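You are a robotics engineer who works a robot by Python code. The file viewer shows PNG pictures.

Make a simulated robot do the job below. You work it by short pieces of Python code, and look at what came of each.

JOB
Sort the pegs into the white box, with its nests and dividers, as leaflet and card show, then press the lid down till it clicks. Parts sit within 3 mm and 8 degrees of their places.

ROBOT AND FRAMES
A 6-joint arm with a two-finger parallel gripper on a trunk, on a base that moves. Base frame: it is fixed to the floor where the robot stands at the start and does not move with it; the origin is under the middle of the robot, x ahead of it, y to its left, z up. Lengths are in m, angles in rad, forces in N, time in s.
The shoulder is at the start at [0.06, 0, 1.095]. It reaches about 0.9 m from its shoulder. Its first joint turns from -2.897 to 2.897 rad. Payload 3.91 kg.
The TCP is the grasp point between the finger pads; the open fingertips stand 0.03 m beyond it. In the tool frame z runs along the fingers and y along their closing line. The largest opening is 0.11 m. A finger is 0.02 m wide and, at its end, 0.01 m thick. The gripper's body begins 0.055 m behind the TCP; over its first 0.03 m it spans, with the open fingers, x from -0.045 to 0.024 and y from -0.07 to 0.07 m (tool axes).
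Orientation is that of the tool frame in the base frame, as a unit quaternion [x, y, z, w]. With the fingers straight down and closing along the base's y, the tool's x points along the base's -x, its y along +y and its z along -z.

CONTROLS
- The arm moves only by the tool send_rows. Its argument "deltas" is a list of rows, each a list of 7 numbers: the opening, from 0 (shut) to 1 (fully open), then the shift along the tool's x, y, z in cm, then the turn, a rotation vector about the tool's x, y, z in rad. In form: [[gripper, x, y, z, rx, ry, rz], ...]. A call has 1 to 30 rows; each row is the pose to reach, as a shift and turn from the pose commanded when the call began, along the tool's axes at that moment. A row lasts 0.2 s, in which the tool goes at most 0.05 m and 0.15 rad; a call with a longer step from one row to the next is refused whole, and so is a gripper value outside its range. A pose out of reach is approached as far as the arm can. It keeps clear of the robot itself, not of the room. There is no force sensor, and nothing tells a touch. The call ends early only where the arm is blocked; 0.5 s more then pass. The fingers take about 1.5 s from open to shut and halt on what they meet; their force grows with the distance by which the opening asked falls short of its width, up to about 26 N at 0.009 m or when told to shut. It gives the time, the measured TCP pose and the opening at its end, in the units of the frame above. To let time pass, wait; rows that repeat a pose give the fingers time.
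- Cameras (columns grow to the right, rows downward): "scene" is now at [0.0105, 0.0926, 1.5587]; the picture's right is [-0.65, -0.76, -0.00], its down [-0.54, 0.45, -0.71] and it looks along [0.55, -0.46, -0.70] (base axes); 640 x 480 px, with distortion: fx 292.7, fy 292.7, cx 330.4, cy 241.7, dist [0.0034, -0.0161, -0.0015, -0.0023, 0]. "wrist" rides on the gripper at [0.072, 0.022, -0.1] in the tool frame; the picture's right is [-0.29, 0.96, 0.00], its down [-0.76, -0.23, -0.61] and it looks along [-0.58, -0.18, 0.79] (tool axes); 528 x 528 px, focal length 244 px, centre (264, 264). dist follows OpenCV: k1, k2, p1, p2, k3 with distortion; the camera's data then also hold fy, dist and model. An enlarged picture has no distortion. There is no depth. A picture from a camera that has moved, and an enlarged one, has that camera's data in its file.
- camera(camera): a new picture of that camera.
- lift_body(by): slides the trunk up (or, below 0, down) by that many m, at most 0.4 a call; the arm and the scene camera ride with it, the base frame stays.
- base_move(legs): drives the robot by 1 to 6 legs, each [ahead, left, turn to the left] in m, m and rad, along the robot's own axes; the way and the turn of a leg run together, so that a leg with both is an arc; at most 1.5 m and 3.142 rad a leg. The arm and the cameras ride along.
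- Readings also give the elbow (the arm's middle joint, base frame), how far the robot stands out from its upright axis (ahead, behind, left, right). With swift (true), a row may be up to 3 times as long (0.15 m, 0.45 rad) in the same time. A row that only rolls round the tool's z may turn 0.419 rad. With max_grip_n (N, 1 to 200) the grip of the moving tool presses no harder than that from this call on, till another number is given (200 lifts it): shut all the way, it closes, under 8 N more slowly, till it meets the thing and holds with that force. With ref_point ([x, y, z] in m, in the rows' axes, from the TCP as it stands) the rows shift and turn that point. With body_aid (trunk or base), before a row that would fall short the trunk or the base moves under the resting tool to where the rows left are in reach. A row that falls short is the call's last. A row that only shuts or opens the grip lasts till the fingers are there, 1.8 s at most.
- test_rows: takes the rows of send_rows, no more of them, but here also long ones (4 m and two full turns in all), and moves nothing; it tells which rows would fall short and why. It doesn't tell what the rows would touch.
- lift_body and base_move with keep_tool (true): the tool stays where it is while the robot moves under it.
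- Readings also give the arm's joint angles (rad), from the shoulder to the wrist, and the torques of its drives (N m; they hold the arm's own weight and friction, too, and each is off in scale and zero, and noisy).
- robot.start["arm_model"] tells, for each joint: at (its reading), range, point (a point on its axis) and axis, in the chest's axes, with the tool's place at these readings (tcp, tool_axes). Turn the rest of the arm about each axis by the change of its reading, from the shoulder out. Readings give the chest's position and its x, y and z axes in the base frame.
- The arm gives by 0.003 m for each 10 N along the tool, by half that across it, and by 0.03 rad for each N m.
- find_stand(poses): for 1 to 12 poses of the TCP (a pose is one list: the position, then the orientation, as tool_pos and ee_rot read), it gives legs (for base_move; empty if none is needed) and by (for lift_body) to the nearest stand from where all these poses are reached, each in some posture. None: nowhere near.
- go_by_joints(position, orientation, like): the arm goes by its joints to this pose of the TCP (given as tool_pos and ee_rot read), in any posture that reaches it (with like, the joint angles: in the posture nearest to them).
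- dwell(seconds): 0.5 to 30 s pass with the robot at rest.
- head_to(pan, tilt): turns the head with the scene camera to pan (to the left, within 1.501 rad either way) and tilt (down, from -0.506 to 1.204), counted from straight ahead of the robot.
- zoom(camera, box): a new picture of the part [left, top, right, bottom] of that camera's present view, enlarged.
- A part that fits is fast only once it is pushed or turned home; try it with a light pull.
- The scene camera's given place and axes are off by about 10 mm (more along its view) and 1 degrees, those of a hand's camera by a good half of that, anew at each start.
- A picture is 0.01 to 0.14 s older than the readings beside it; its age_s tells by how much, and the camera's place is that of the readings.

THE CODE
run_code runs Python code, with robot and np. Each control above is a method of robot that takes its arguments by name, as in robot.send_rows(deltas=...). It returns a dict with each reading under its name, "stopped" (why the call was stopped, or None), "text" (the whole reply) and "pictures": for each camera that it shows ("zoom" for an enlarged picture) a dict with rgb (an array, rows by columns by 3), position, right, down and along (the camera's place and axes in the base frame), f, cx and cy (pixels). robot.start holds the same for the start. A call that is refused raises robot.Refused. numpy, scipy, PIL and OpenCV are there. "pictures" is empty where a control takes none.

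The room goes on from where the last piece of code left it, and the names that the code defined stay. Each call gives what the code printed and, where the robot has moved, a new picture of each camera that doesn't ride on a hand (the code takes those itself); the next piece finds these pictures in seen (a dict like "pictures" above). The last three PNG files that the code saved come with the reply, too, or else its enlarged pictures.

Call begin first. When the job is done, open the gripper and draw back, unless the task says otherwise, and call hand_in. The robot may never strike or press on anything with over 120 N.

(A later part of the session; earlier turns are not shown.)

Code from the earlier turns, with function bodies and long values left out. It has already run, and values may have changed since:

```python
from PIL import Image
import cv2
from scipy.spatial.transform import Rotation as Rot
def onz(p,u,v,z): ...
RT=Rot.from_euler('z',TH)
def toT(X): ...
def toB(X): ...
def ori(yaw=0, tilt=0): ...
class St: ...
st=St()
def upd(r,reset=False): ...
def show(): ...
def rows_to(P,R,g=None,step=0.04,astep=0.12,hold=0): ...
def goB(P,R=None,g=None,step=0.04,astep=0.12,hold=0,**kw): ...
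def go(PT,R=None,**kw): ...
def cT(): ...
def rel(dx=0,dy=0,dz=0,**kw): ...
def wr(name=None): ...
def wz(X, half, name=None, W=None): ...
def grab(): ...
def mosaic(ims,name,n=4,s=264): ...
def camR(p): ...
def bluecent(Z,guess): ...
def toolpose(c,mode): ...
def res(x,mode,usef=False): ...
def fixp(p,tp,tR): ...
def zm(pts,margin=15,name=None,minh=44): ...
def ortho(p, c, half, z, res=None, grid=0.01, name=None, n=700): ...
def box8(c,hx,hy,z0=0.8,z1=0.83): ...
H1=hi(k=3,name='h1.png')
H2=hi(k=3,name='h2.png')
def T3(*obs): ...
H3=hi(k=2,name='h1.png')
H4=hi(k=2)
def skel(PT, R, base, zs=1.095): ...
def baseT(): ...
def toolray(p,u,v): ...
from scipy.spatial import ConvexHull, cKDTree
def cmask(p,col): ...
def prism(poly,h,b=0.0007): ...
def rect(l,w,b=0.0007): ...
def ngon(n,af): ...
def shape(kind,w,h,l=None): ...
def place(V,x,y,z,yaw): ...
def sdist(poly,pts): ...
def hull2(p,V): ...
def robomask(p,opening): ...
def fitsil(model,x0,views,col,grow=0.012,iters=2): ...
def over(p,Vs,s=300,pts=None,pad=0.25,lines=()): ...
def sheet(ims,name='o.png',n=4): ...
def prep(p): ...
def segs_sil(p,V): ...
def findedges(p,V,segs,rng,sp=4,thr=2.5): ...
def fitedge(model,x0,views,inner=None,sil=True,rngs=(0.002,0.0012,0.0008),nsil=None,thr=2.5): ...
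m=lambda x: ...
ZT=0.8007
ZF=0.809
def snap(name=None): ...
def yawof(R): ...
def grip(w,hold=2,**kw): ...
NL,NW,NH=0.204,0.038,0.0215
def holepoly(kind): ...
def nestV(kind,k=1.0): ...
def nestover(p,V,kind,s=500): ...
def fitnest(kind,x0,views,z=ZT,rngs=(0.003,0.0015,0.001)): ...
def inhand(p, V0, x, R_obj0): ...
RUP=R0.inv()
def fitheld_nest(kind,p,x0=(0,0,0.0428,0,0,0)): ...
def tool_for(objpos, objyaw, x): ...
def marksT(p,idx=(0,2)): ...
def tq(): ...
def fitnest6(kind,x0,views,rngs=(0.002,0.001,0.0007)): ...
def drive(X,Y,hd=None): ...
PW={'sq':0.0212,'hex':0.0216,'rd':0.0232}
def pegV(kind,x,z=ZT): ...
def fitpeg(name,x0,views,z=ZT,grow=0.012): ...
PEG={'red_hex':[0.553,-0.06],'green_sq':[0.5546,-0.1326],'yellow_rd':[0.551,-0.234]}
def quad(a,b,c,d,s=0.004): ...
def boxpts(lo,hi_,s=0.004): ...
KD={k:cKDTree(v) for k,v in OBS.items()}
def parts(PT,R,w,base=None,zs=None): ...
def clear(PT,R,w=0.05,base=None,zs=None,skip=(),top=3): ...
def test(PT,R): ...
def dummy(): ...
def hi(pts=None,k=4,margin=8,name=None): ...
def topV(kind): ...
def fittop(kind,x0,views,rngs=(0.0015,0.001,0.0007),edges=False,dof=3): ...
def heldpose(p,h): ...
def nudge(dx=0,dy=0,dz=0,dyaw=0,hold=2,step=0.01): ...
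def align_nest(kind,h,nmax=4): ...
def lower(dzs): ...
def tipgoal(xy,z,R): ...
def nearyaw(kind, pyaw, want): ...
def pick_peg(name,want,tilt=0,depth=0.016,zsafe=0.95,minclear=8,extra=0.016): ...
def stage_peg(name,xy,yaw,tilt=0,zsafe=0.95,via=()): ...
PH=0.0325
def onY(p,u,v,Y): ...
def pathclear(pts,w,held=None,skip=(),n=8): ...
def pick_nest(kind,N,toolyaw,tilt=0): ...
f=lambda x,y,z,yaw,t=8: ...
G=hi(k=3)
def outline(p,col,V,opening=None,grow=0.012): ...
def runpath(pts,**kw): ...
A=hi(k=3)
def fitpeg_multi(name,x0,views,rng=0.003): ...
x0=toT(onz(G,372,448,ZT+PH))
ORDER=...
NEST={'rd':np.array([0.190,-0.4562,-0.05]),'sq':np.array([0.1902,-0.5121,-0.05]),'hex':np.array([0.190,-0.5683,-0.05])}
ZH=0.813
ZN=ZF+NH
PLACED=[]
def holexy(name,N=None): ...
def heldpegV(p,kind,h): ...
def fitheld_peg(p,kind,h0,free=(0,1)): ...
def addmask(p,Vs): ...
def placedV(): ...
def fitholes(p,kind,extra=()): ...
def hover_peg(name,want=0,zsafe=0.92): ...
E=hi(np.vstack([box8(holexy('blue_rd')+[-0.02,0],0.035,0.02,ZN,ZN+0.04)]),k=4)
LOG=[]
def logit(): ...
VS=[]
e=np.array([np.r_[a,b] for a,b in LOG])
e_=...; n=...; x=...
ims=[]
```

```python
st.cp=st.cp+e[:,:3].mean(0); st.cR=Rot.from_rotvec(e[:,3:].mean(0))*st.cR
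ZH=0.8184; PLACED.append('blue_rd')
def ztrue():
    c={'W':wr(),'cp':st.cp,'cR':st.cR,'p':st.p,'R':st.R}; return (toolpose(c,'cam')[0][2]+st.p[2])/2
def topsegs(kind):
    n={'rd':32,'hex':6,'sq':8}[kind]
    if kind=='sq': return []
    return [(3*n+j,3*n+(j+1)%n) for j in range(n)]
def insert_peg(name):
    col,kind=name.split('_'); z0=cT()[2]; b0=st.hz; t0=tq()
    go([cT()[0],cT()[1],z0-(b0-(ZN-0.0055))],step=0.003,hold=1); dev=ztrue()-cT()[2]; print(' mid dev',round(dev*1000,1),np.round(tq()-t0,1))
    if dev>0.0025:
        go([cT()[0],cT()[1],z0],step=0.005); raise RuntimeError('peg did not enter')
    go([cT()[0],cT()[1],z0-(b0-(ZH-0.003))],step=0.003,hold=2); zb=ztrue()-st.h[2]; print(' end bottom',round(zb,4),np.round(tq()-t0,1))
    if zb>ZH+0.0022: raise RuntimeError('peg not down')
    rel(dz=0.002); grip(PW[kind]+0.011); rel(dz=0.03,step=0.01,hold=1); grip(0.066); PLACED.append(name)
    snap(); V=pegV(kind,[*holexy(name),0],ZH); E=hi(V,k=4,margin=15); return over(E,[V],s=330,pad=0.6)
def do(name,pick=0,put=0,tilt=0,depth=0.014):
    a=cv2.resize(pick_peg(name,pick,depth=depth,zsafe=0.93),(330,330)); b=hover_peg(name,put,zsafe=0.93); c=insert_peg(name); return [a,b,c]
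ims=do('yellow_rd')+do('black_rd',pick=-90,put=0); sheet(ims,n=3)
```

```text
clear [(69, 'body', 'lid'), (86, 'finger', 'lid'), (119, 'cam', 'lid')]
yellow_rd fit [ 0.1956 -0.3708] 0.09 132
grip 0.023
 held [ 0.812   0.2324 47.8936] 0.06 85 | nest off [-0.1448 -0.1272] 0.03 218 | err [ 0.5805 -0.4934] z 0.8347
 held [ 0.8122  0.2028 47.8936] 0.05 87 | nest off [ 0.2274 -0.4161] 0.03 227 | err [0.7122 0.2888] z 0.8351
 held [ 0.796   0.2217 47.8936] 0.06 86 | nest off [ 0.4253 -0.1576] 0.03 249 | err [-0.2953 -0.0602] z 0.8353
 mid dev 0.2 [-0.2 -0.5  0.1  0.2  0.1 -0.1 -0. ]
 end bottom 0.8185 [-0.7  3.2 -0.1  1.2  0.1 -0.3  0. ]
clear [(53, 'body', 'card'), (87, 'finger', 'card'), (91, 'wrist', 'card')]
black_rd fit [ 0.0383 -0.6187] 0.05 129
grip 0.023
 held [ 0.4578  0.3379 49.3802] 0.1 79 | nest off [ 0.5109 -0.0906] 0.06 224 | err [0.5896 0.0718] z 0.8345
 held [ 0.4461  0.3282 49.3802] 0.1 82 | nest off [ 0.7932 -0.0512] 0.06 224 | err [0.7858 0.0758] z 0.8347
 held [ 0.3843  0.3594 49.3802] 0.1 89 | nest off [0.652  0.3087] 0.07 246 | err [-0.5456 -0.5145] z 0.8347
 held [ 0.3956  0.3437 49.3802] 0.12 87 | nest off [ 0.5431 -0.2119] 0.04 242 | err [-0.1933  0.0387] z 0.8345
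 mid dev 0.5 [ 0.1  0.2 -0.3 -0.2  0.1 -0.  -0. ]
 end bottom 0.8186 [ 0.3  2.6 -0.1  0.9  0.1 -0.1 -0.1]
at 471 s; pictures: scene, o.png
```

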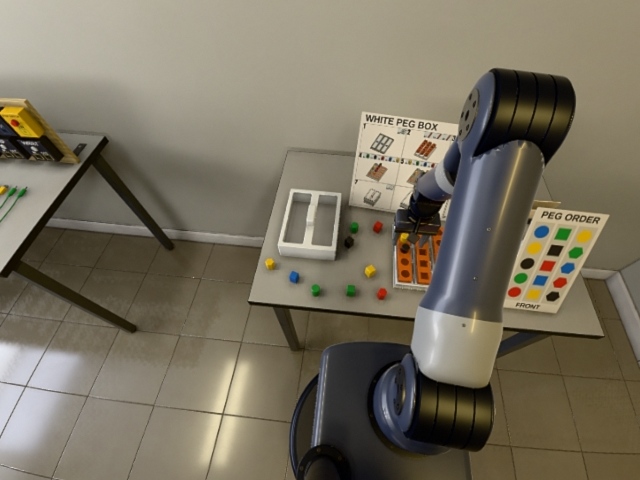

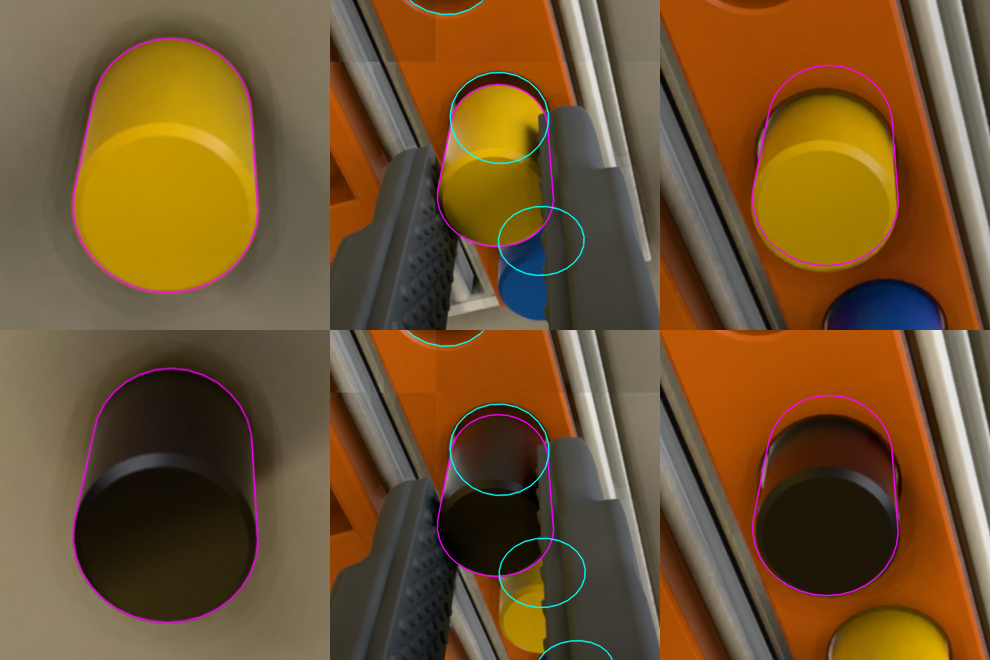

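```python
def fitholes(p,kind,extra=()):
    q=dict(p); addmask(q,placedV()+list(extra)); V0,n0,segs,ts=topV(kind); k=len(segs)//5
    keep=[s for i in range(5) if ORDER[kind][4-i]+'_'+kind not in PLACED for s in segs[i*k:(i+1)*k]]
    N=NEST[kind]; m=lambda x:place(V0,x[0],x[1],ZF+0.0004,N[2])
    xe,ee,ne=fitedge(m,N[:2],[q],inner=keep+[ts[0],ts[2]],sil=False,rngs=(0.0015,0.001,0.0007))
    x,e,n=fitedge(m,xe,[q],inner=keep,sil=False,rngs=(0.0015,0.001,0.0007)); print('  with edges',(xe-N[:2])*1000,'holes only',(x-N[:2])*1000,n)
    if len(keep)==k and np.abs(x-xe).max()>0.0008: x,e,n=xe,ee,ne
    return np.r_[x,N[2]],e,n
def hover_peg(name,want=0,zsafe=0.92):
    col,kind=name.split('_'); h=np.array([0,0,st.pickz-ZT,0,0,0.]); yaw=nearyaw(kind,NEST[kind][2],want); xy=holexy(name); R=ori(yaw)
    go([cT()[0],cT()[1],max(zsafe,cT()[2])],step=0.03); go([*xy,cT()[2]],R); go([*xy,ZN+0.004+h[2]],R,step=0.02,hold=2)
    for i in range(5):
        snap(); E=hi(np.vstack([box8(xy+[-0.02,0],0.035,0.025,ZN,ZN+0.04)]),k=4); h,e,n=fitheld_peg(E,kind,h); HV=heldpegV(E,kind,h)
        N,e2,n2=fitholes(E,kind,[HV]); c=toT(E['tp']+E['tR'].apply(h[:3])); d=holexy(name,N)-c[:2]
        print(' held',np.round(h[:3]*1000,1),e,n,'|',e2,n2,'| err',np.round(d*1000,2),'z',c[2].round(4))
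        V0,n0,segs,ts=topV(kind); im=over(E,[HV],s=330,pad=1.0,lines=np.split(place(V0,N[0],N[1],ZF+0.0004,N[2])[n0:-4],5))
        if n<15 or e>0.35 or n2<12 or e2>0.25 or np.abs(d).max()>0.004 or np.abs(h[:2]).max()>0.003: sheet([im]); raise RuntimeError('doubtful')
        if np.linalg.norm(d)<0.0005+0.00007*i or i==4: break
        nudge(d[0]*0.9,d[1]*0.9)
    st.h=h; st.hz=c[2]; return im
ims=do('green_rd')+do('red_rd'); sheet(ims,n=3)
```

```text
clear [(81, 'body', 'lid'), (103, 'finger', 'lid'), (114, 'wrist', 'lid')]
green_rd fit [ 0.0374 -0.2017] 0.03 132
grip 0.0226
  with edges [ 0.3743 -0.3565] holes only [ 0.3779 -0.3009] 135
 held [ 0.5  0.3 48.4] 0.05 86 | 0.04 135 | err [ 0.71 -1.09] z 0.8352
  with edges [ 0.5321 -0.6835] holes only [ 0.542 -0.584] 153
 held [ 0.5  0.3 48.4] 0.04 84 | 0.03 153 | err [ 0.14 -0.36] z 0.8354
 mid dev 0.3 [-0.4 -0.  -0.1 -0.5 -0.  -0.1 -0. ]
 end bottom 0.8194 [ 0.1  4.1  0.   1.7  0.1 -0.1 -0.1]
clear [(99, 'body', 'card'), (130, 'finger', 'card'), (148, 'wrist', 'card')]
red_rd fit [ 0.0382 -0.55  ] 0.03 132
grip 0.0225
Traceback (most recent call last):
  File "code63", line 15, in hover_peg
    N,e2,n2=fitholes(E,kind,[HV]); c=toT(E['tp']+E['tR'].apply(h[:3])); d=holexy(name,N)-c[:2]
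            ~~~~~~~~^^^^^^^^^^^^^
  File "code63", line 6, in fitholes
    xe,ee,ne=fitedge(m,N[:2],[q],inner=keep+[ts[0],ts[2]],sil=False,rngs=(0.0015,0.001,0.0007))
             ~~~~~~~^^^^^^^^^^^^^^^^^^^^^^^^^^^^^^^^^^^^^^^^^^^^^^^^^^^^^^^^^^^^^^^^^^^^^^^^^^^
  File "code24", line 44, in fitedge
    s=least_squares(f,x,x_scale='jac',loss='cauchy',f_scale=max(0.25,rng*250)); x=s.x
  File "code24", line 43, in f
    return np.concatenate(out)
           ~~~~~~~~~~~~~~^^^^^
ValueError: need at least one array to concatenate
at 502 s; pictures: scene, 819_zoom.png, 820_zoom.png, 821_zoom.png
```

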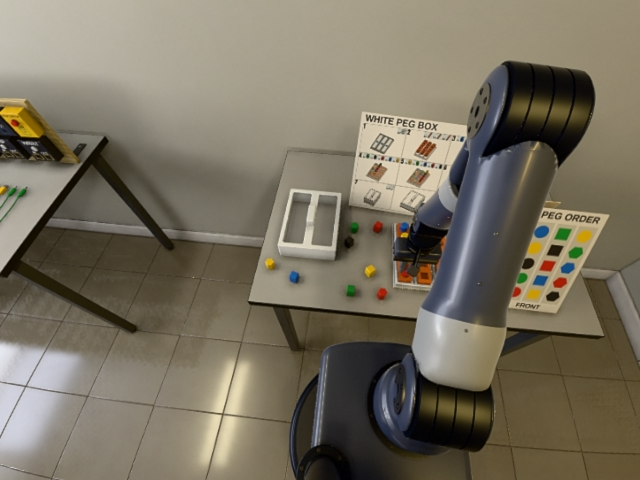

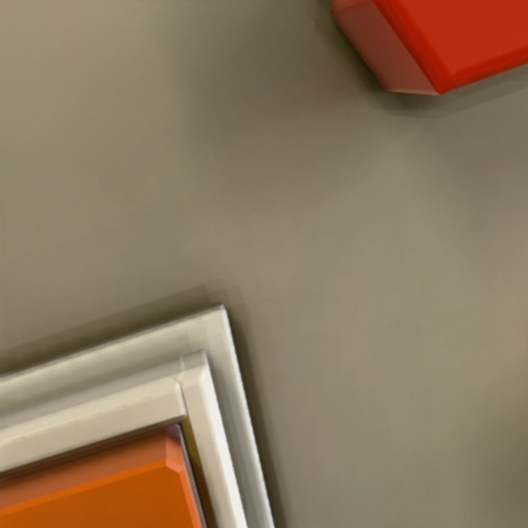

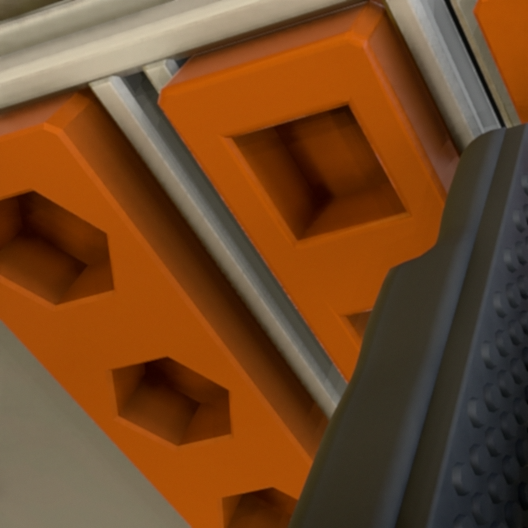

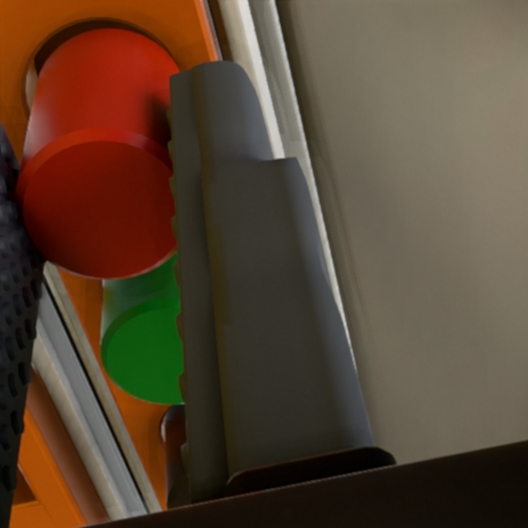

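```python
def hover_peg(name,want=0,zsafe=0.92,hh=None,here=False):
    col,kind=name.split('_'); h=np.array([0,0,st.pickz-ZT,0,0,0.]); yaw=nearyaw(kind,NEST[kind][2],want); xy=holexy(name); R=ori(yaw)
    hh=hh or (0.02 if ORDER[kind].index(col)==4 else 0.004)
    if not here: go([cT()[0],cT()[1],max(zsafe,cT()[2])],step=0.03); go([*xy,cT()[2]],R)
    go([*xy,ZN+hh+h[2]],R,step=0.02,hold=2)
    for i in range(5):
        snap(); E=hi(np.vstack([box8(xy+[-0.02,0],0.035,0.025,ZN,ZN+0.04+hh)]),k=4); h,e,n=fitheld_peg(E,kind,h); HV=heldpegV(E,kind,h)
        N,e2,n2=fitholes(E,kind,[HV]); c=toT(E['tp']+E['tR'].apply(h[:3])); d=holexy(name,N)-c[:2]
        print(' held',np.round(h[:3]*1000,1),e,n,'|',e2,n2,'| err',np.round(d*1000,2),'z',c[2].round(4))
        V0,n0,segs,ts=topV(kind); im=over(E,[HV],s=330,pad=1.2,lines=np.split(place(V0,N[0],N[1],ZF+0.0004,N[2])[n0:-4],5))
        if n<15 or e>0.35 or n2<12 or e2>0.25 or np.abs(d).max()>0.004 or np.abs(h[:2]).max()>0.003: sheet([im]); raise RuntimeError('doubtful')
        if np.linalg.norm(d)<0.0005+0.00007*i or i==4: break
        nudge(d[0]*0.9,d[1]*0.9)
    st.h=h; st.hz=c[2]; return im
dummy()
ims=[hover_peg('red_rd',here=True)]; sheet(ims); ims.append(insert_peg('red_rd')); sheet(ims)
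```

```text
with edges [ 0.8074 -0.8514] holes only [ 0.8174 -0.6942] 45
 held [ 0.2  0.5 48.9] 0.05 83 | 0.03 45 | err [ 1.12 -1.65] z 0.8514
  with edges [ 0.5108 -0.1934] holes only [ 0.5176 -0.1241] 46
 held [ 0.3  0.4 48.9] 0.04 84 | 0.03 46 | err [-0.03  0.19] z 0.8512
 mid dev -0.1 [ 0.8 -1.1  0.2 -0.4  0.  -0.3 -0.1]
 end bottom 0.8196 [ 0.4  1.8  0.  -0.3 -0.1 -0.8  0. ]
at 510 s; pictures: scene, d.png, o.png
```

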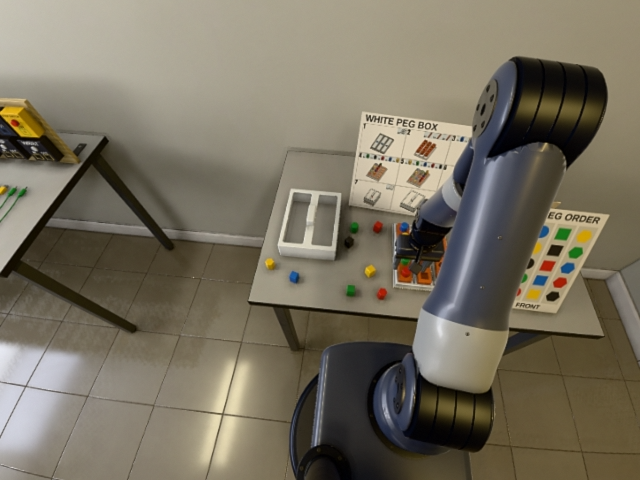

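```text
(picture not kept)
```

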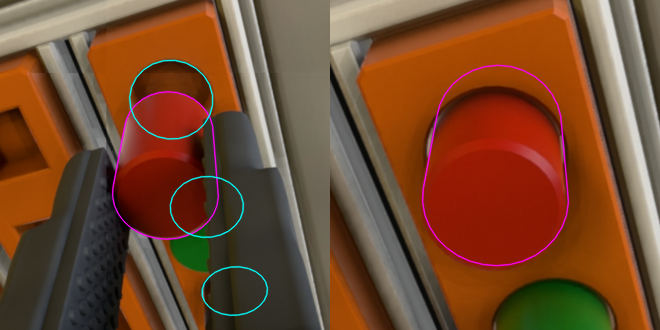

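```python
def setpegs(excl):
    P=[]
    for k,x in PEG.items():
        if k==excl: continue
        xy=holexy(k) if k in PLACED else x; z=ZH if k in PLACED else ZT; r=0.015 if k.endswith('sq') else 0.0127
        P+=[(xy[0]+r*np.cos(a),xy[1]+r*np.sin(a),z+h) for a in np.linspace(0,6.28,16) for h in np.linspace(0.005,PH,7)]
    KD['pegs']=cKDTree(np.array(P))
def pick_peg(name,want,tilt=0,depth=0.016,zsafe=0.95,minclear=6,extra=0.016,hopen=0.06):
    col,kind=name.split('_'); x=PEG[name]; w=PW[kind]+extra; setpegs(name)
    R=ori(nearyaw(kind,x[2] if len(x)>2 else 0,want),tilt); zt=ZT+PH-depth; P=tipgoal(x,zt,R)
    cl=clear(P,R,w); cl2=clear(P+[0,0,0.035],R,hopen); print(name,'yaw',round(yawof(R),1),'clear',cl[:2],cl2[0]); assert cl!='unreachable' and min(cl[0][0],cl2[0][0])>=minclear
    if cT()[2]<zsafe-0.005: go([cT()[0],cT()[1],zsafe])
    go([P[0],P[1],zsafe],R,g=hopen/0.11); go(P+[0,0,0.035],R,step=0.025,hold=2); snap(); B=hi(pegV(kind,x),k=4,margin=15)
    if col=='black': x2,e,n=fitedge(lambda x:pegV(kind,x),x,[B],rngs=(0.003,0.002,0.001),thr=1.2)
    else: x2,e,n=fitpeg(name,x,[B],grow=0.006)
    print(' fit',x2,e,n); im=over(B,pegV(kind,x2))
    if np.linalg.norm(x2[:2]-np.array(x[:2]))>0.004 or e>0.3 or n<40: sheet([im]); raise RuntimeError('peg fit doubtful')
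    PEG[name]=x2; R2=ori(nearyaw(kind,x2[2] if len(x2)>2 else 0,yawof(R)),tilt); P2=tipgoal(x2,zt,R2)
    bias=cT()-toT(B['tp'])
    go(P2+bias+[0,0,0.032],R2,g=w/0.11,hold=2); go(P2+bias,R2,step=0.0125,hold=2)
    o=grip(0,max_grip_n=20); print(' grip',o); assert abs(o-PW[kind])<0.002
    st.pickz=cT()[2]; rel(dz=0.03,step=0.015,hold=1); return im
def do(name,pick=0,put=0,depth=0.014,**kw):
    dummy(); a=cv2.resize(pick_peg(name,pick,depth=depth,zsafe=0.94,**kw),(330,330)); b=hover_peg(name,put,zsafe=0.94); c=insert_peg(name); return [a,b,c]
def dummy(): Image.fromarray(np.zeros((8,8,3),np.uint8)).save('o.png')
ims=do('green_sq'); sheet(ims,n=3)
setpegs('black_sq'); x=PEG['black_sq']
for y in (52.6,-37.4,-127.4): print(y,clear([x[0],x[1],0.849],ori(y),0.035),clear([x[0],x[1],0.884],ori(y),0.05))
```

```text
green_sq yaw -0.3 clear [(43, 'finger', 'pegs'), (71, 'body', 'pegs')] (42, 'finger', 'pegs')
 fit [ 0.0464 -0.301  -0.1349] 0.17 148
 grip 0.0203
  with edges [-0.2111 -0.5562] holes only [-0.2114 -0.5611] 290
 held [ 0.1  0.2 48.3] 0.15 86 | 0.06 290 | err [-0.33 -1.44] z 0.8344
  with edges [ 0.0284 -0.7943] holes only [ 0.0282 -0.7969] 292
 held [ 0.1  0.1 48.3] 0.16 86 | 0.05 292 | err [-0.39 -0.13] z 0.8342
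 mid dev -0.6 [ 0.5 -0.5 -0.1 -0.1  0.  -0.1 -0.1]
 end bottom 0.8195 [ 0.1  2.2 -0.2  1.1  0.  -0.2  0. ]
52.6 [(10, 'finger', 'lid'), (15, 'finger', 'pegs'), (44, 'body', 'lid')] [(9, 'finger', 'lid'), (23, 'finger', 'pegs'), (75, 'body', 'lid')]
-37.4 [(5, 'finger', 'lid'), (30, 'finger', 'pegs'), (44, 'body', 'lid')] [(5, 'finger', 'lid'), (37, 'finger', 'pegs'), (69, 'body', 'lid')]
-127.4 [(10, 'finger', 'lid'), (15, 'finger', 'pegs'), (44, 'body', 'lid')] [(9, 'finger', 'lid'), (23, 'finger', 'pegs'), (79, 'body', 'lid')]
at 530 s; pictures: scene, o.png
```

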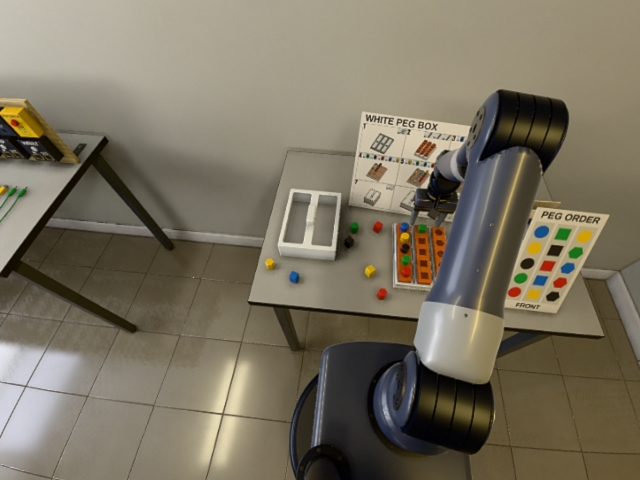

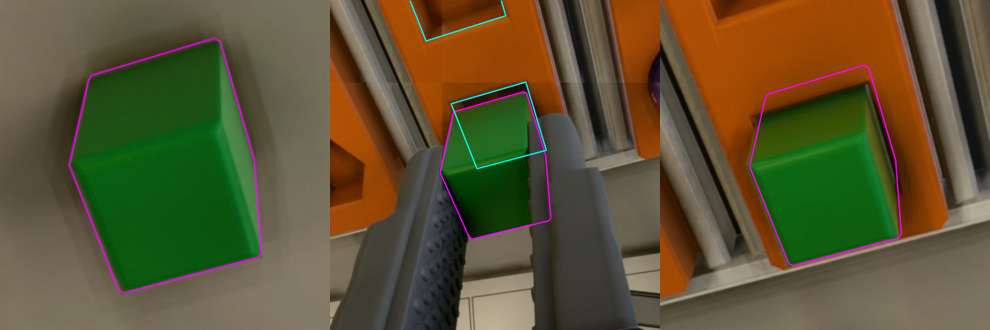

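```python
ims=do('black_sq',pick=52,extra=0.013,hopen=0.045); sheet(ims,n=3); ims+=do('red_sq',pick=-35,hopen=0.05); sheet(ims,n=3)
```

```text
black_sq yaw 52.6 clear [(10, 'finger', 'lid'), (16, 'finger', 'pegs')] (11, 'finger', 'lid')
 fit [ 0.2106 -0.2872 50.0586] 0.27 145
 grip 0.0198
  with edges [ 0.9897 -1.5547] holes only [ 0.9897 -1.5495] 262
 held [ 1.5  0.7 48.4] 0.08 73 | 0.04 262 | err [ 2.  -2.6] z 0.835
  with edges [ 0.2087 -0.6474] holes only [ 0.2083 -0.6466] 293
 held [ 0.5  0.1 48.4] 0.15 75 | 0.05 293 | err [-1.27  0.8 ] z 0.8348
  with edges [ 0.0423 -1.0222] holes only [ 0.0422 -1.0199] 292
 held [ 0.4  0.  48.4] 0.25 84 | 0.04 292 | err [ 0.06 -0.21] z 0.8353
 mid dev 6.1 [ 0.6  7.3  0.2  1.7  0.  -0.8 -0. ]
Traceback (most recent call last):
  File "code66", line 2, in <module>
    ims=do('black_sq',pick=52,extra=0.013,hopen=0.045); sheet(ims,n=3); ims+=do('red_sq',pick=-35,hopen=0.05); sheet(ims,n=3)
  File "code65", line 25, in do
    dummy(); a=cv2.resize(pick_peg(name,pick,depth=depth,zsafe=0.94,**kw),(330,330)); b=hover_peg(name,put,zsafe=0.94); c=insert_peg(name); return [a,b,c]
                                                                                                                          ~~~~~~~~~~^^^^^^
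  File "code62", line 14, in insert_peg
    go([cT()[0],cT()[1],z0],step=0.005); raise RuntimeError('peg did not enter')
                                         ^^^^^^^^^^^^^^^^^^^^^^^^^^^^^^^^^^^^^^^
RuntimeError: peg did not enter
at 547 s; pictures: scene, o.png
```

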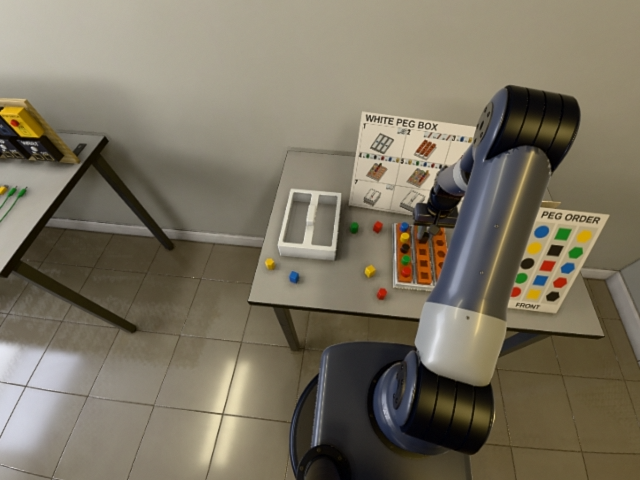

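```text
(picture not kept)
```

```python
show(); snap(); xy=holexy('black_sq'); E=hi(box8(xy+[-0.02,0],0.035,0.025,ZN,ZN+0.04),k=4)
E2=dict(E); E2['rgb']=(255*(E['rgb']/255.)**0.55).astype(np.uint8); E2.pop('sm',None)
HV=heldpegV(E,'sq',st.h); N,e2,n2=fitholes(E,'sq',[HV]); V0,n0,segs,ts=topV('sq')
a=over(E2,[HV],s=650,pad=0.4,lines=np.split(place(V0,N[0],N[1],ZF+0.0004,N[2])[n0:-4],5))
Z=zm(HV,margin=10); Z['rgb']=(255*(Z['rgb']/255.)**0.55).astype(np.uint8); sheet([a,cv2.resize(Z['rgb'],(650,650))])
```

```text
T [ 0.2303 -0.5117  0.8823] ypr [ 0.19  0.15 -0.07] cmd-meas mm [ 0.6 -2.   0.6] open 0.0198 q [ 0.195  0.983  0.     1.463 -0.003  0.698 -0.194] stop None
  with edges [ 0.361  -0.0888] holes only [ 0.361  -0.0911] 263
at 547 s; pictures: o.png
```

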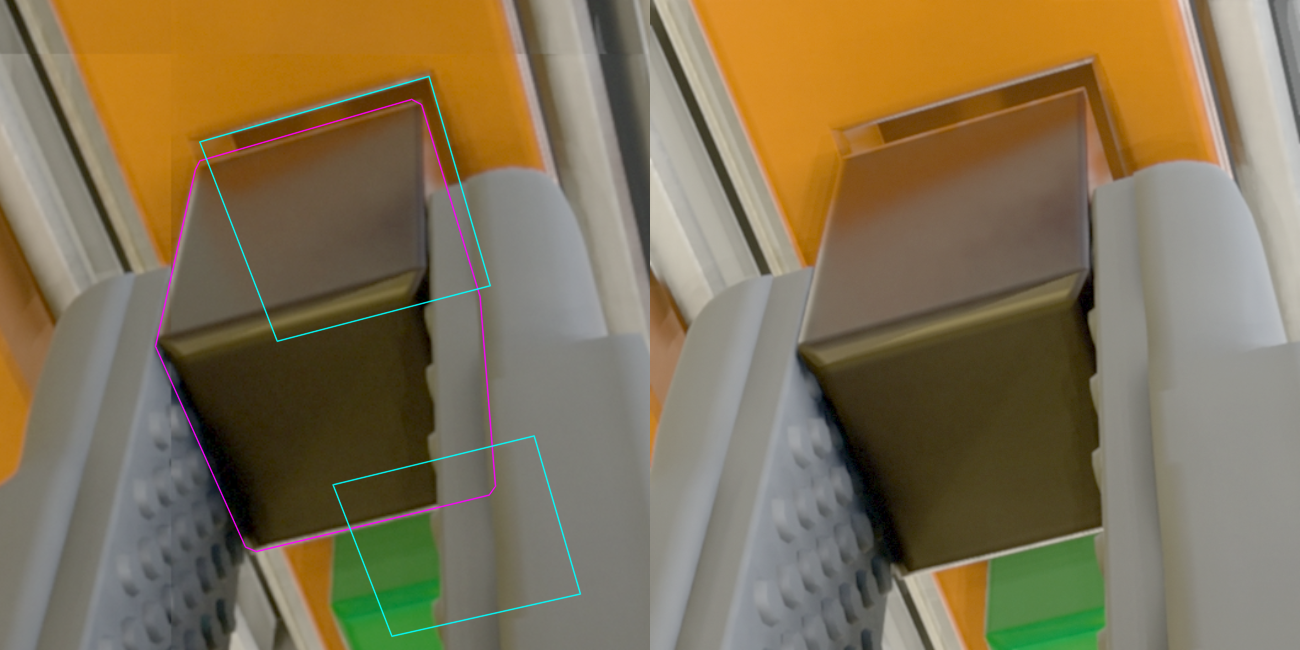

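```python
def prism2(kind,w,h,bt,bb):
    def poly(w): return np.array(rect(w,w,0.0003) if kind=='sq' else ngon(6 if kind=='hex' else 32,w))
    L=[(w-2*bb,0),(w,bb),(w,h-bt),(w-2*bt,h)]
    return np.vstack([np.c_[poly(a),np.full(len(poly(a)),z)] for a,z in L])
# look at the yellow square peg on the table from the present pose (low side view) and earlier ones
Y1=zm(pegV('sq',PEG['yellow_sq']),margin=5); Y2=zm(pegV('sq',PEG['red_sq']),margin=5); Y3=zm(pegV('hex',PEG['black_hex']),margin=5);Y4=zm(pegV('hex',PEG['blue_hex']),margin=5)
sheet([cv2.resize(p['rgb'],(330,330)) for p in(Y1,Y2,Y3,Y4)])
for bt,bb in((0.0007,0.0007),(0.0015,0.0003),(0.0015,0.0015),(0.0012,0.0012)):
    m=lambda x: place(prism2('sq',x[3],x[4],bt,bb),x[0],x[1],ZT,x[2]); print(bt,bb,fitedge(m,[0.1157,-0.3556,37,0.021,0.033],[H1,H2],rngs=(0.0015,0.001)))
    q=dict(E); q.pop('sm',None); prep(q); q['rm']=robomask(q,q['open']+0.006)
    m=lambda x: inhand(q,prism2('sq',0.021,0.033,bt,bb),np.array([x[0],x[1],st.h[2],0,0,0]),RUP); print('   held',fitedge(m,[0,0],[q],rngs=(0.002,0.001),thr=1.5))
```

```text
0.0007 0.0007 (array([ 0.1157, -0.3558, 37.343 ,  0.0211,  0.032 ]), 0.12, 196)
   held (array([0.001 , 0.0004]), 0.2, 83)
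0.0015 0.0003 (array([ 0.1157, -0.3557, 37.227 ,  0.021 ,  0.0328]), 0.12, 197)
   held (array([0.0004, 0.0001]), 0.04, 58)
0.0015 0.0015 (array([ 0.1157, -0.3558, 37.2935,  0.0213,  0.0326]), 0.09, 200)
   held (array([0.0004, 0.0001]), 0.17, 80)
0.0012 0.0012 (array([ 0.1157, -0.3558, 37.3304,  0.0212,  0.0324]), 0.11, 197)
   held (array([0.0005, 0.0002]), 0.05, 82)
at 547 s; pictures: o.png
```

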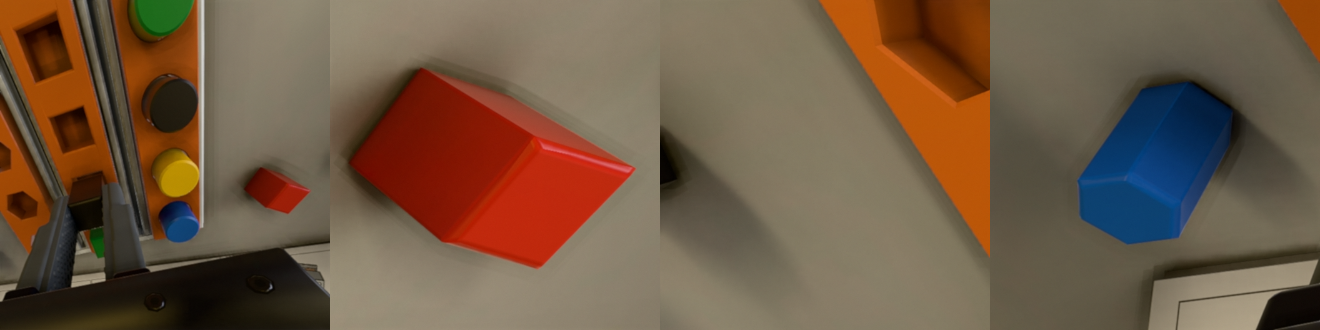

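```python
_shape=shape
def shape(kind,w,h,l=None):
    return prism2(kind,w,h,0.0012,0.0012) if kind!='box' else _shape(kind,w,h,l)
PH=0.0328; PW={'sq':0.0212,'hex':0.022,'rd':0.024}
def measure(name,hh=0.004,verbose=True):
    col,kind=name.split('_'); xy=holexy(name)
    snap(); E=hi(np.vstack([box8(xy+[-0.02,0],0.035,0.025,ZN,ZN+0.04+hh)]),k=4); h,e,n=fitheld_peg(E,kind,st.h); HV=heldpegV(E,kind,h)
    N,e2,n2=fitholes(E,kind,[HV]); c=toT(E['tp']+E['tR'].apply(h[:3])); d=holexy(name,N)-c[:2]
    print(' held',np.round(h[:3]*1000,1),e,n,'|',e2,n2,'| err',np.round(d*1000,2),'z',c[2].round(4),'yaw',round(yawof(E['tR']),2))
    V0,n0,segs,ts=topV(kind); E2=dict(E); E2['rgb']=(255*(E['rgb']/255.)**0.7).astype(np.uint8)
    im=over(E2,[HV],s=330,pad=0.4+hh*40,lines=np.split(place(V0,N[0],N[1],ZF+0.0004,N[2])[n0:-4],5))
    ok=not(n<15 or e>0.35 or n2<12 or e2>0.25 or np.abs(d).max()>0.004 or np.abs(h[:2]).max()>0.003)
    if ok: st.h=h; st.hz=c[2]
    return d,ok,im
ims=[]
d,ok,im=measure('black_sq'); ims.append(im)
rel(dz=-0.0025,step=0.002,hold=2); d,ok,im=measure('black_sq'); ims.append(im)
sheet([cv2.resize(i,(500,500)) for i in ims])
```

```text
with edges [ 0.3616 -0.092 ] holes only [ 0.3616 -0.0953] 256
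 held [ 0.5  0.2 48.4] 0.08 84 | 0.05 256 | err [0.41 0.34] z 0.834 yaw 0.24
  with edges [ 0.2031 -0.7097] holes only [ 0.2033 -0.7091] 255
 held [ 0.5  0.2 48.4] 0.09 83 | 0.04 255 | err [-0.07  0.2 ] z 0.8324 yaw 0.27
at 548 s; pictures: scene, o.png
```

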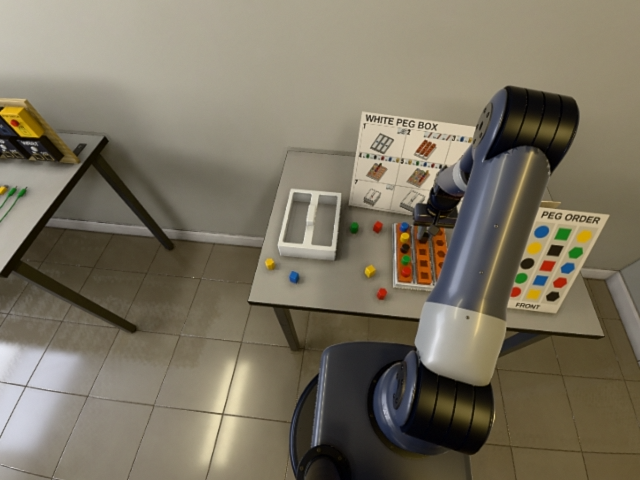

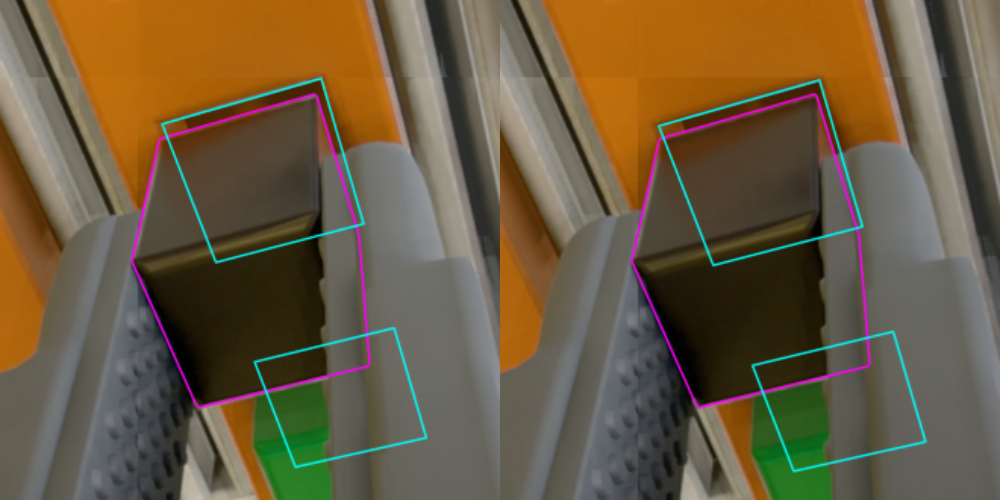

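```python
def relz(name):
    col,kind=name.split('_'); xy=holexy(name)
    snap(); E=hi(np.vstack([box8(xy+[-0.03,0],0.045,0.025,ZN,ZN+0.04)]),k=4); HV=heldpegV(E,kind,st.h)
    q=dict(E); addmask(q,placedV()+[HV]); V0,n0,segs,ts=topV(kind); N=NEST[kind]
    x,e,n=fitedge(lambda x:place(V0,x[0],x[1],x[2],N[2]),[N[0],N[1],ZF],[q],inner=segs,sil=False,rngs=(0.002,0.001,0.0007))
    c=toT(E['tp']+E['tR'].apply(st.h[:3])); print(' peg-hole mm',np.round((c[:2]-holexy(name,[x[0],x[1],N[2]]))*1000,2),'above top',round((c[2]-x[2]-NH)*1000,2),e,n,'cmd z',cT()[2].round(4),'meas',st.p[2],tq())
    return E
for i in range(4):
    E=relz('black_sq'); rel(dz=-0.0015,step=0.002,hold=2)
E=relz('black_sq'); E2=dict(E); E2['rgb']=(255*(E['rgb']/255.)**0.6).astype(np.uint8); sheet([over(E2,[heldpegV(E,'sq',st.h)],s=600,pad=0.5)])
```

```text
peg-hole mm [ 0.07 -0.19] above top 1.6 0.03 332 cmd z 0.8804 meas 0.8805 [ -1.37 -17.93   0.83  -3.06  -0.08  -0.13  -0.08]
 peg-hole mm [-0.09 -0.23] above top -0.36 0.04 379 cmd z 0.8789 meas 0.8787 [ -1.62 -17.85   0.85  -2.84  -0.07  -0.15  -0.06]
 peg-hole mm [-0.26 -0.19] above top -2.39 0.05 385 cmd z 0.8774 meas 0.8776 [ -1.38 -18.07   0.88  -3.32  -0.09  -0.12  -0.05]
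 peg-hole mm [-0.35 -0.11] above top -3.0 0.04 386 cmd z 0.8759 meas 0.8759 [ -1.43 -17.7    0.7   -2.77  -0.13  -0.12  -0.05]
 peg-hole mm [-0.59 -0.04] above top -4.85 0.04 391 cmd z 0.8744 meas 0.8746 [ -1.48 -18.31   1.08  -2.81  -0.1   -0.15  -0.08]
at 550 s; pictures: scene, o.png
```

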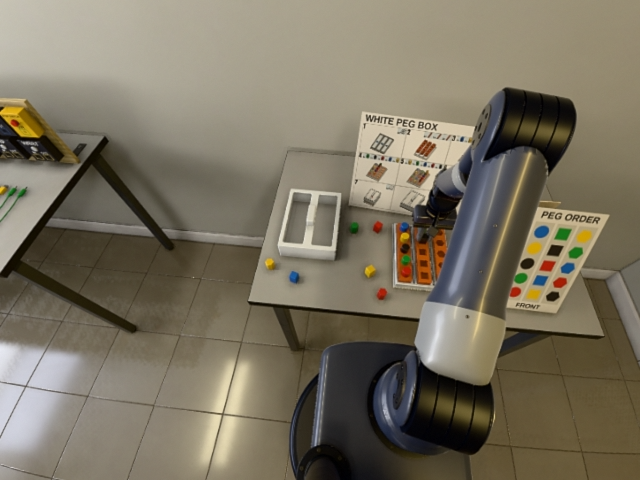

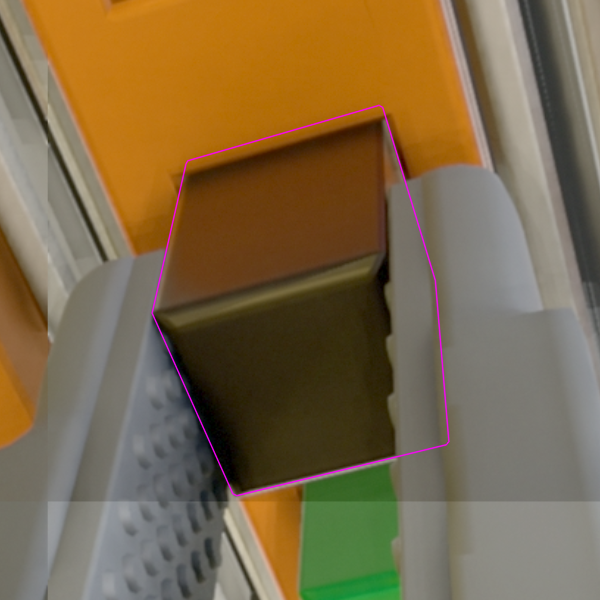

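```python
def finish_peg(name,bottom):
    col,kind=name.split('_'); t0=tq()
    rel(dz=-(bottom-(ZH-0.003)),step=0.003,hold=2); zb=ztrue()-st.h[2]; print(' end bottom',round(zb,4),np.round(tq()-t0,1))
    if zb>ZH+0.0022: raise RuntimeError('peg not down')
    rel(dz=0.002); grip(PW[kind]+0.011); rel(dz=0.03,step=0.01,hold=1); grip(0.06); PLACED.append(name)
    snap(); V=pegV(kind,[*holexy(name),0],ZH); E=hi(V,k=4,margin=15); return over(E,[V],s=330,pad=0.6)
ims=[finish_peg('black_sq',ZN-0.0048)]
def fitholes(p,kind,extra=()):
    q=dict(p); addmask(q,placedV()+list(extra)); V0,n0,segs,ts=topV(kind); k=len(segs)//5
    keep=[s for i in range(5) if ORDER[kind][4-i]+'_'+kind not in PLACED for s in segs[i*k:(i+1)*k]]
    N=NEST[kind]; m=lambda x:place(V0,x[0],x[1],ZF+0.0004,N[2])
    x,e,n=fitedge(m,N[:2],[q],inner=keep,sil=False,rngs=(0.0025,0.0012,0.0007)); return np.r_[x,N[2]],e,n
def put_peg(name,want=0,zsafe=0.94,here=False):
    col,kind=name.split('_'); yaw=nearyaw(kind,NEST[kind][2],want); xy=holexy(name); R=ori(yaw)
    hh=0.016 if ORDER[kind].index(col)==4 else 0.0025
    if not here:
        st.h=np.array([0,0,st.pickz-ZT,0,0,0.]); go([cT()[0],cT()[1],max(zsafe,cT()[2])],step=0.03); go([*xy,cT()[2]],R); go([*xy,ZN+hh+0.006+st.h[2]],R,step=0.02,hold=1)
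    zh=ZN+hh+st.h[2]; go([cT()[0],cT()[1],zh],step=0.003,hold=2)
    for attempt in range(3):
        for i in range(6):
            d,ok,im=measure(name,hh)
            if not ok: sheet([im]); raise RuntimeError('doubtful')
            if np.abs(d).max()<0.0003+0.00003*i or i==5: break
            go(cT()+[d[0]*0.85,d[1]*0.85,0.005],step=0.005,hold=1); go([cT()[0],cT()[1],zh],step=0.003,hold=2)
        t0=tq(); go([cT()[0],cT()[1],zh-hh-0.0045],step=0.003,hold=2); dev=ztrue()-cT()[2]; dt=tq()-t0; print(' mid dev',round(dev*1000,1),np.round(dt,1))
        if dev<0.0022: return [im,finish_peg(name,ZN-0.0045)]
        go([cT()[0],cT()[1],zh+0.005],step=0.005,hold=1); go([cT()[0],cT()[1],zh],step=0.003,hold=2)
    sheet([im]); raise RuntimeError('peg did not enter')
def do(name,pick=0,put=0,depth=0.014,**kw):
    dummy(); a=cv2.resize(pick_peg(name,pick,depth=depth,zsafe=0.94,**kw),(330,330)); return [a]+put_peg(name,put)
ims+=do('red_sq',pick=-35,hopen=0.05); sheet(ims)
```

```text
end bottom 0.8187 [-0.5  1.8  0.  -0.5  0.1 -0.7  0. ]
red_sq yaw -35.6 clear [(34, 'finger', 'pegs'), (53, 'body', 'pegs')] (34, 'finger', 'pegs')
 fit [  0.2789  -0.3753 -33.3975] 0.21 150
 grip 0.0202
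 held [-0.5  0.3 48.5] 0.06 82 | 0.04 293 | err [-0.81 -1.13] z 0.8329 yaw -0.23
 held [-0.5  0.4 48.5] 0.05 82 | 0.05 261 | err [ 0.41 -0.11] z 0.8335 yaw -0.27
 held [-0.5  0.4 48.5] 0.05 83 | 0.05 293 | err [-0.68 -0.02] z 0.8333 yaw -0.19
 held [-0.5  0.4 48.5] 0.05 83 | 0.06 256 | err [-0.45 -0.3 ] z 0.8326 yaw -0.19
 held [-0.5  0.4 48.5] 0.05 82 | 0.04 262 | err [0.44 0.32] z 0.8336 yaw -0.18
 held [-0.5  0.4 48.5] 0.05 82 | 0.05 259 | err [ 0.02 -0.14] z 0.8329 yaw -0.14
 mid dev 0.6 [-0.5 -0.4 -0.1 -1.5  0.  -0.5  0. ]
 end bottom 0.8194 [ 0.7  1.9  0.4  0.5 -0.2 -0.3  0.1]
at 583 s; pictures: scene, o.png
```

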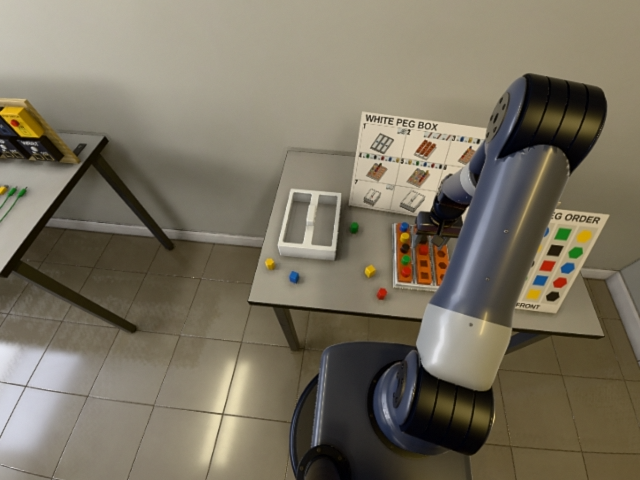

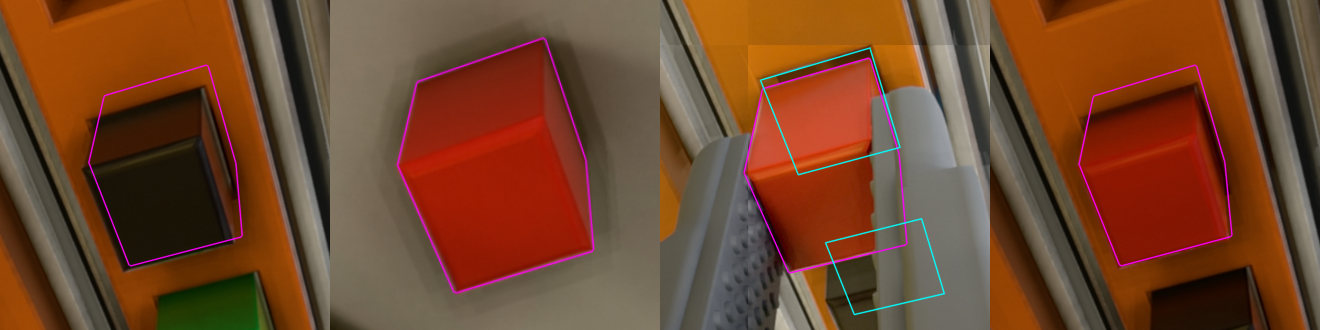

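```python
ims=do('blue_sq',pick=-15); sheet(ims,n=3); ims+=do('yellow_sq',pick=37); sheet(ims,n=3)
```

```text
blue_sq yaw -15.5 clear [(38, 'finger', 'pegs'), (48, 'body', 'lid')] (38, 'finger', 'pegs')
 fit [  0.0716  -0.1347 -16.6981] 0.11 150
 grip 0.0201
 held [-0.2  0.4 48.5] 0.05 84 | 0.04 181 | err [-0.41 -1.11] z 0.8328 yaw 0.11
 held [-0.2  0.4 48.5] 0.07 84 | 0.02 165 | err [ 0.22 -0.64] z 0.8335 yaw 0.15
 held [-0.2  0.4 48.5] 0.07 84 | 0.06 200 | err [-0.44  0.04] z 0.8332 yaw 0.12
 held [-0.2  0.4 48.5] 0.07 84 | 0.03 165 | err [0.07 0.49] z 0.8333 yaw 0.11
 held [-0.2  0.4 48.5] 0.05 84 | 0.03 165 | err [ 0.29 -0.8 ] z 0.833 yaw 0.13
 held [-0.3  0.4 48.5] 0.06 84 | 0.05 165 | err [ 0.42 -0.07] z 0.8329 yaw 0.08
 mid dev 0.5 [-0.4  0.2  0.1 -1.   0.  -0.5  0.1]
 end bottom 0.8186 [ 0.2  2.4 -0.1  0.9  0.1 -0.4 -0.1]
yellow_sq yaw 37.0 clear [(54, 'finger', 'pegs'), (57, 'body', 'pegs')] (53, 'finger', 'pegs')
 fit [ 0.1151 -0.3558 36.7163] 0.06 149
 grip 0.0201
 held [ 1.2  0.3 48.3] 0.09 86 | 0.01 45 | err [ 1.11 -0.69] z 0.847 yaw 0.23
 held [ 1.2  0.3 48.3] 0.09 85 | 0.02 48 | err [0.32 0.01] z 0.8467 yaw 0.19
 mid dev 0.8 [-0.4 -1.2  0.   0.2  0.  -0.1  0. ]
 end bottom 0.8186 [ 0.2  3.6  0.   0.9 -0.1  0.   0. ]
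at 635 s; pictures: scene, o.png
```

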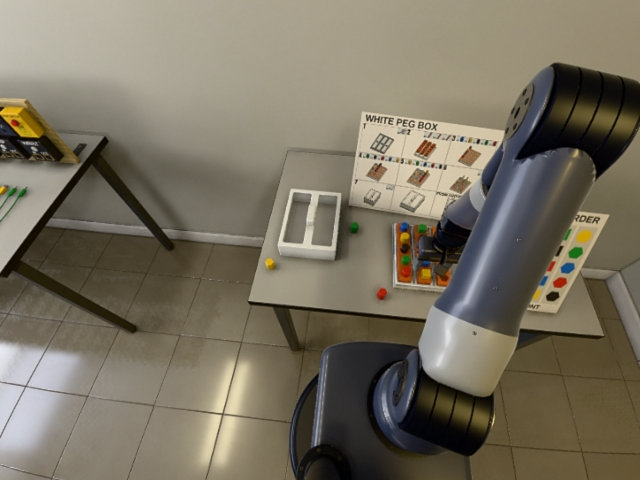

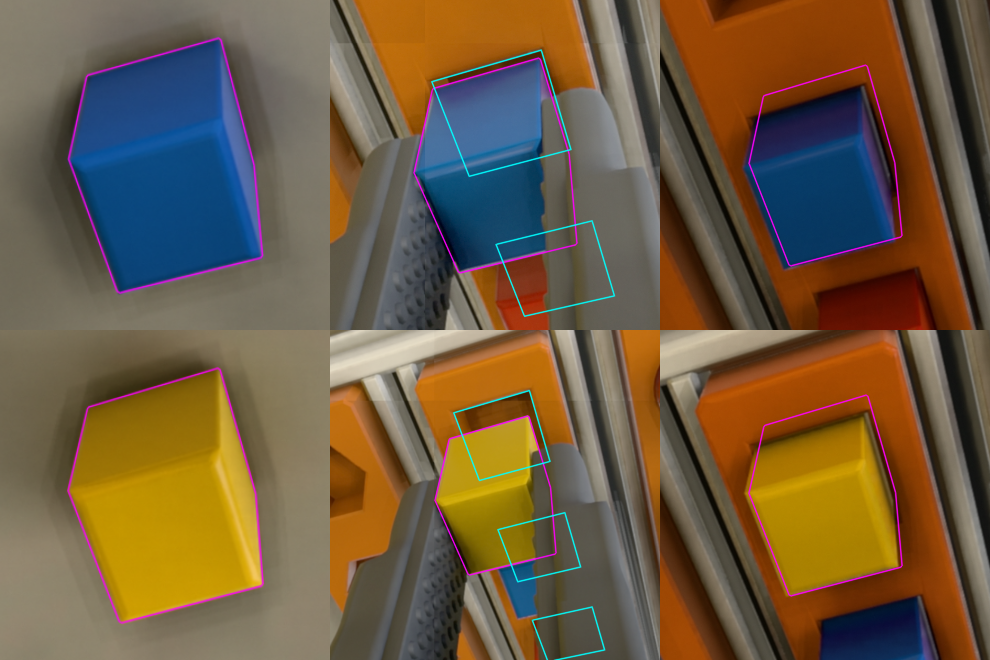

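```python
ims=do('yellow_hex',pick=-21,put=-30); sheet(ims,n=3); ims+=do('green_hex',pick=-30,put=-30,hopen=0.05); sheet(ims,n=3)
```

```text
yellow_hex yaw -21.0 clear [(42, 'finger', 'lid'), (45, 'body', 'lid')] (45, 'finger', 'lid')
 fit [ 0.1069 -0.0563  9.2015] 0.05 139
 grip 0.0212
 held [ 0.3  0.3 48.6] 0.07 90 | 0.08 302 | err [-0.38 -1.51] z 0.8334 yaw -30.01
 held [ 0.3  0.3 48.6] 0.06 90 | 0.06 325 | err [-0.08  0.38] z 0.8332 yaw -30.03
 held [ 0.3  0.3 48.6] 0.07 90 | 0.05 320 | err [-0.72 -0.01] z 0.833 yaw -29.99
 held [ 0.3  0.3 48.6] 0.07 90 | 0.04 304 | err [ 0.12 -0.23] z 0.8327 yaw -30.04
 mid dev -0.0 [ 0.   0.6 -0.2 -0.3 -0.  -0.   0. ]
 end bottom 0.8194 [ 0.2  2.5  0.5  1.8 -0.  -0.1 -0. ]
green_hex yaw -29.4 clear [(16, 'finger', 'lid'), (45, 'body', 'lid')] (16, 'finger', 'lid')
 fit [ 0.2684 -0.2998 -4.4704] 0.17 132
 grip 0.0214
 held [ 0.4  0.2 49. ] 0.11 89 | 0.07 303 | err [-0.76 -0.8 ] z 0.8333 yaw -30.21
 held [ 0.4  0.2 49. ] 0.1 90 | 0.09 302 | err [ 0.26 -0.74] z 0.8337 yaw -30.15
 held [ 0.5  0.3 49. ] 0.09 91 | 0.08 325 | err [-0.31  0.32] z 0.8335 yaw -30.16
 mid dev 0.4 [ 0.2 -0.1  0.4 -0.3  0.  -0.1 -0. ]
 end bottom 0.8187 [ 1.2  2.8 -0.5  1.2 -0.5 -0.2  0.1]
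at 686 s; pictures: scene, o.png
```

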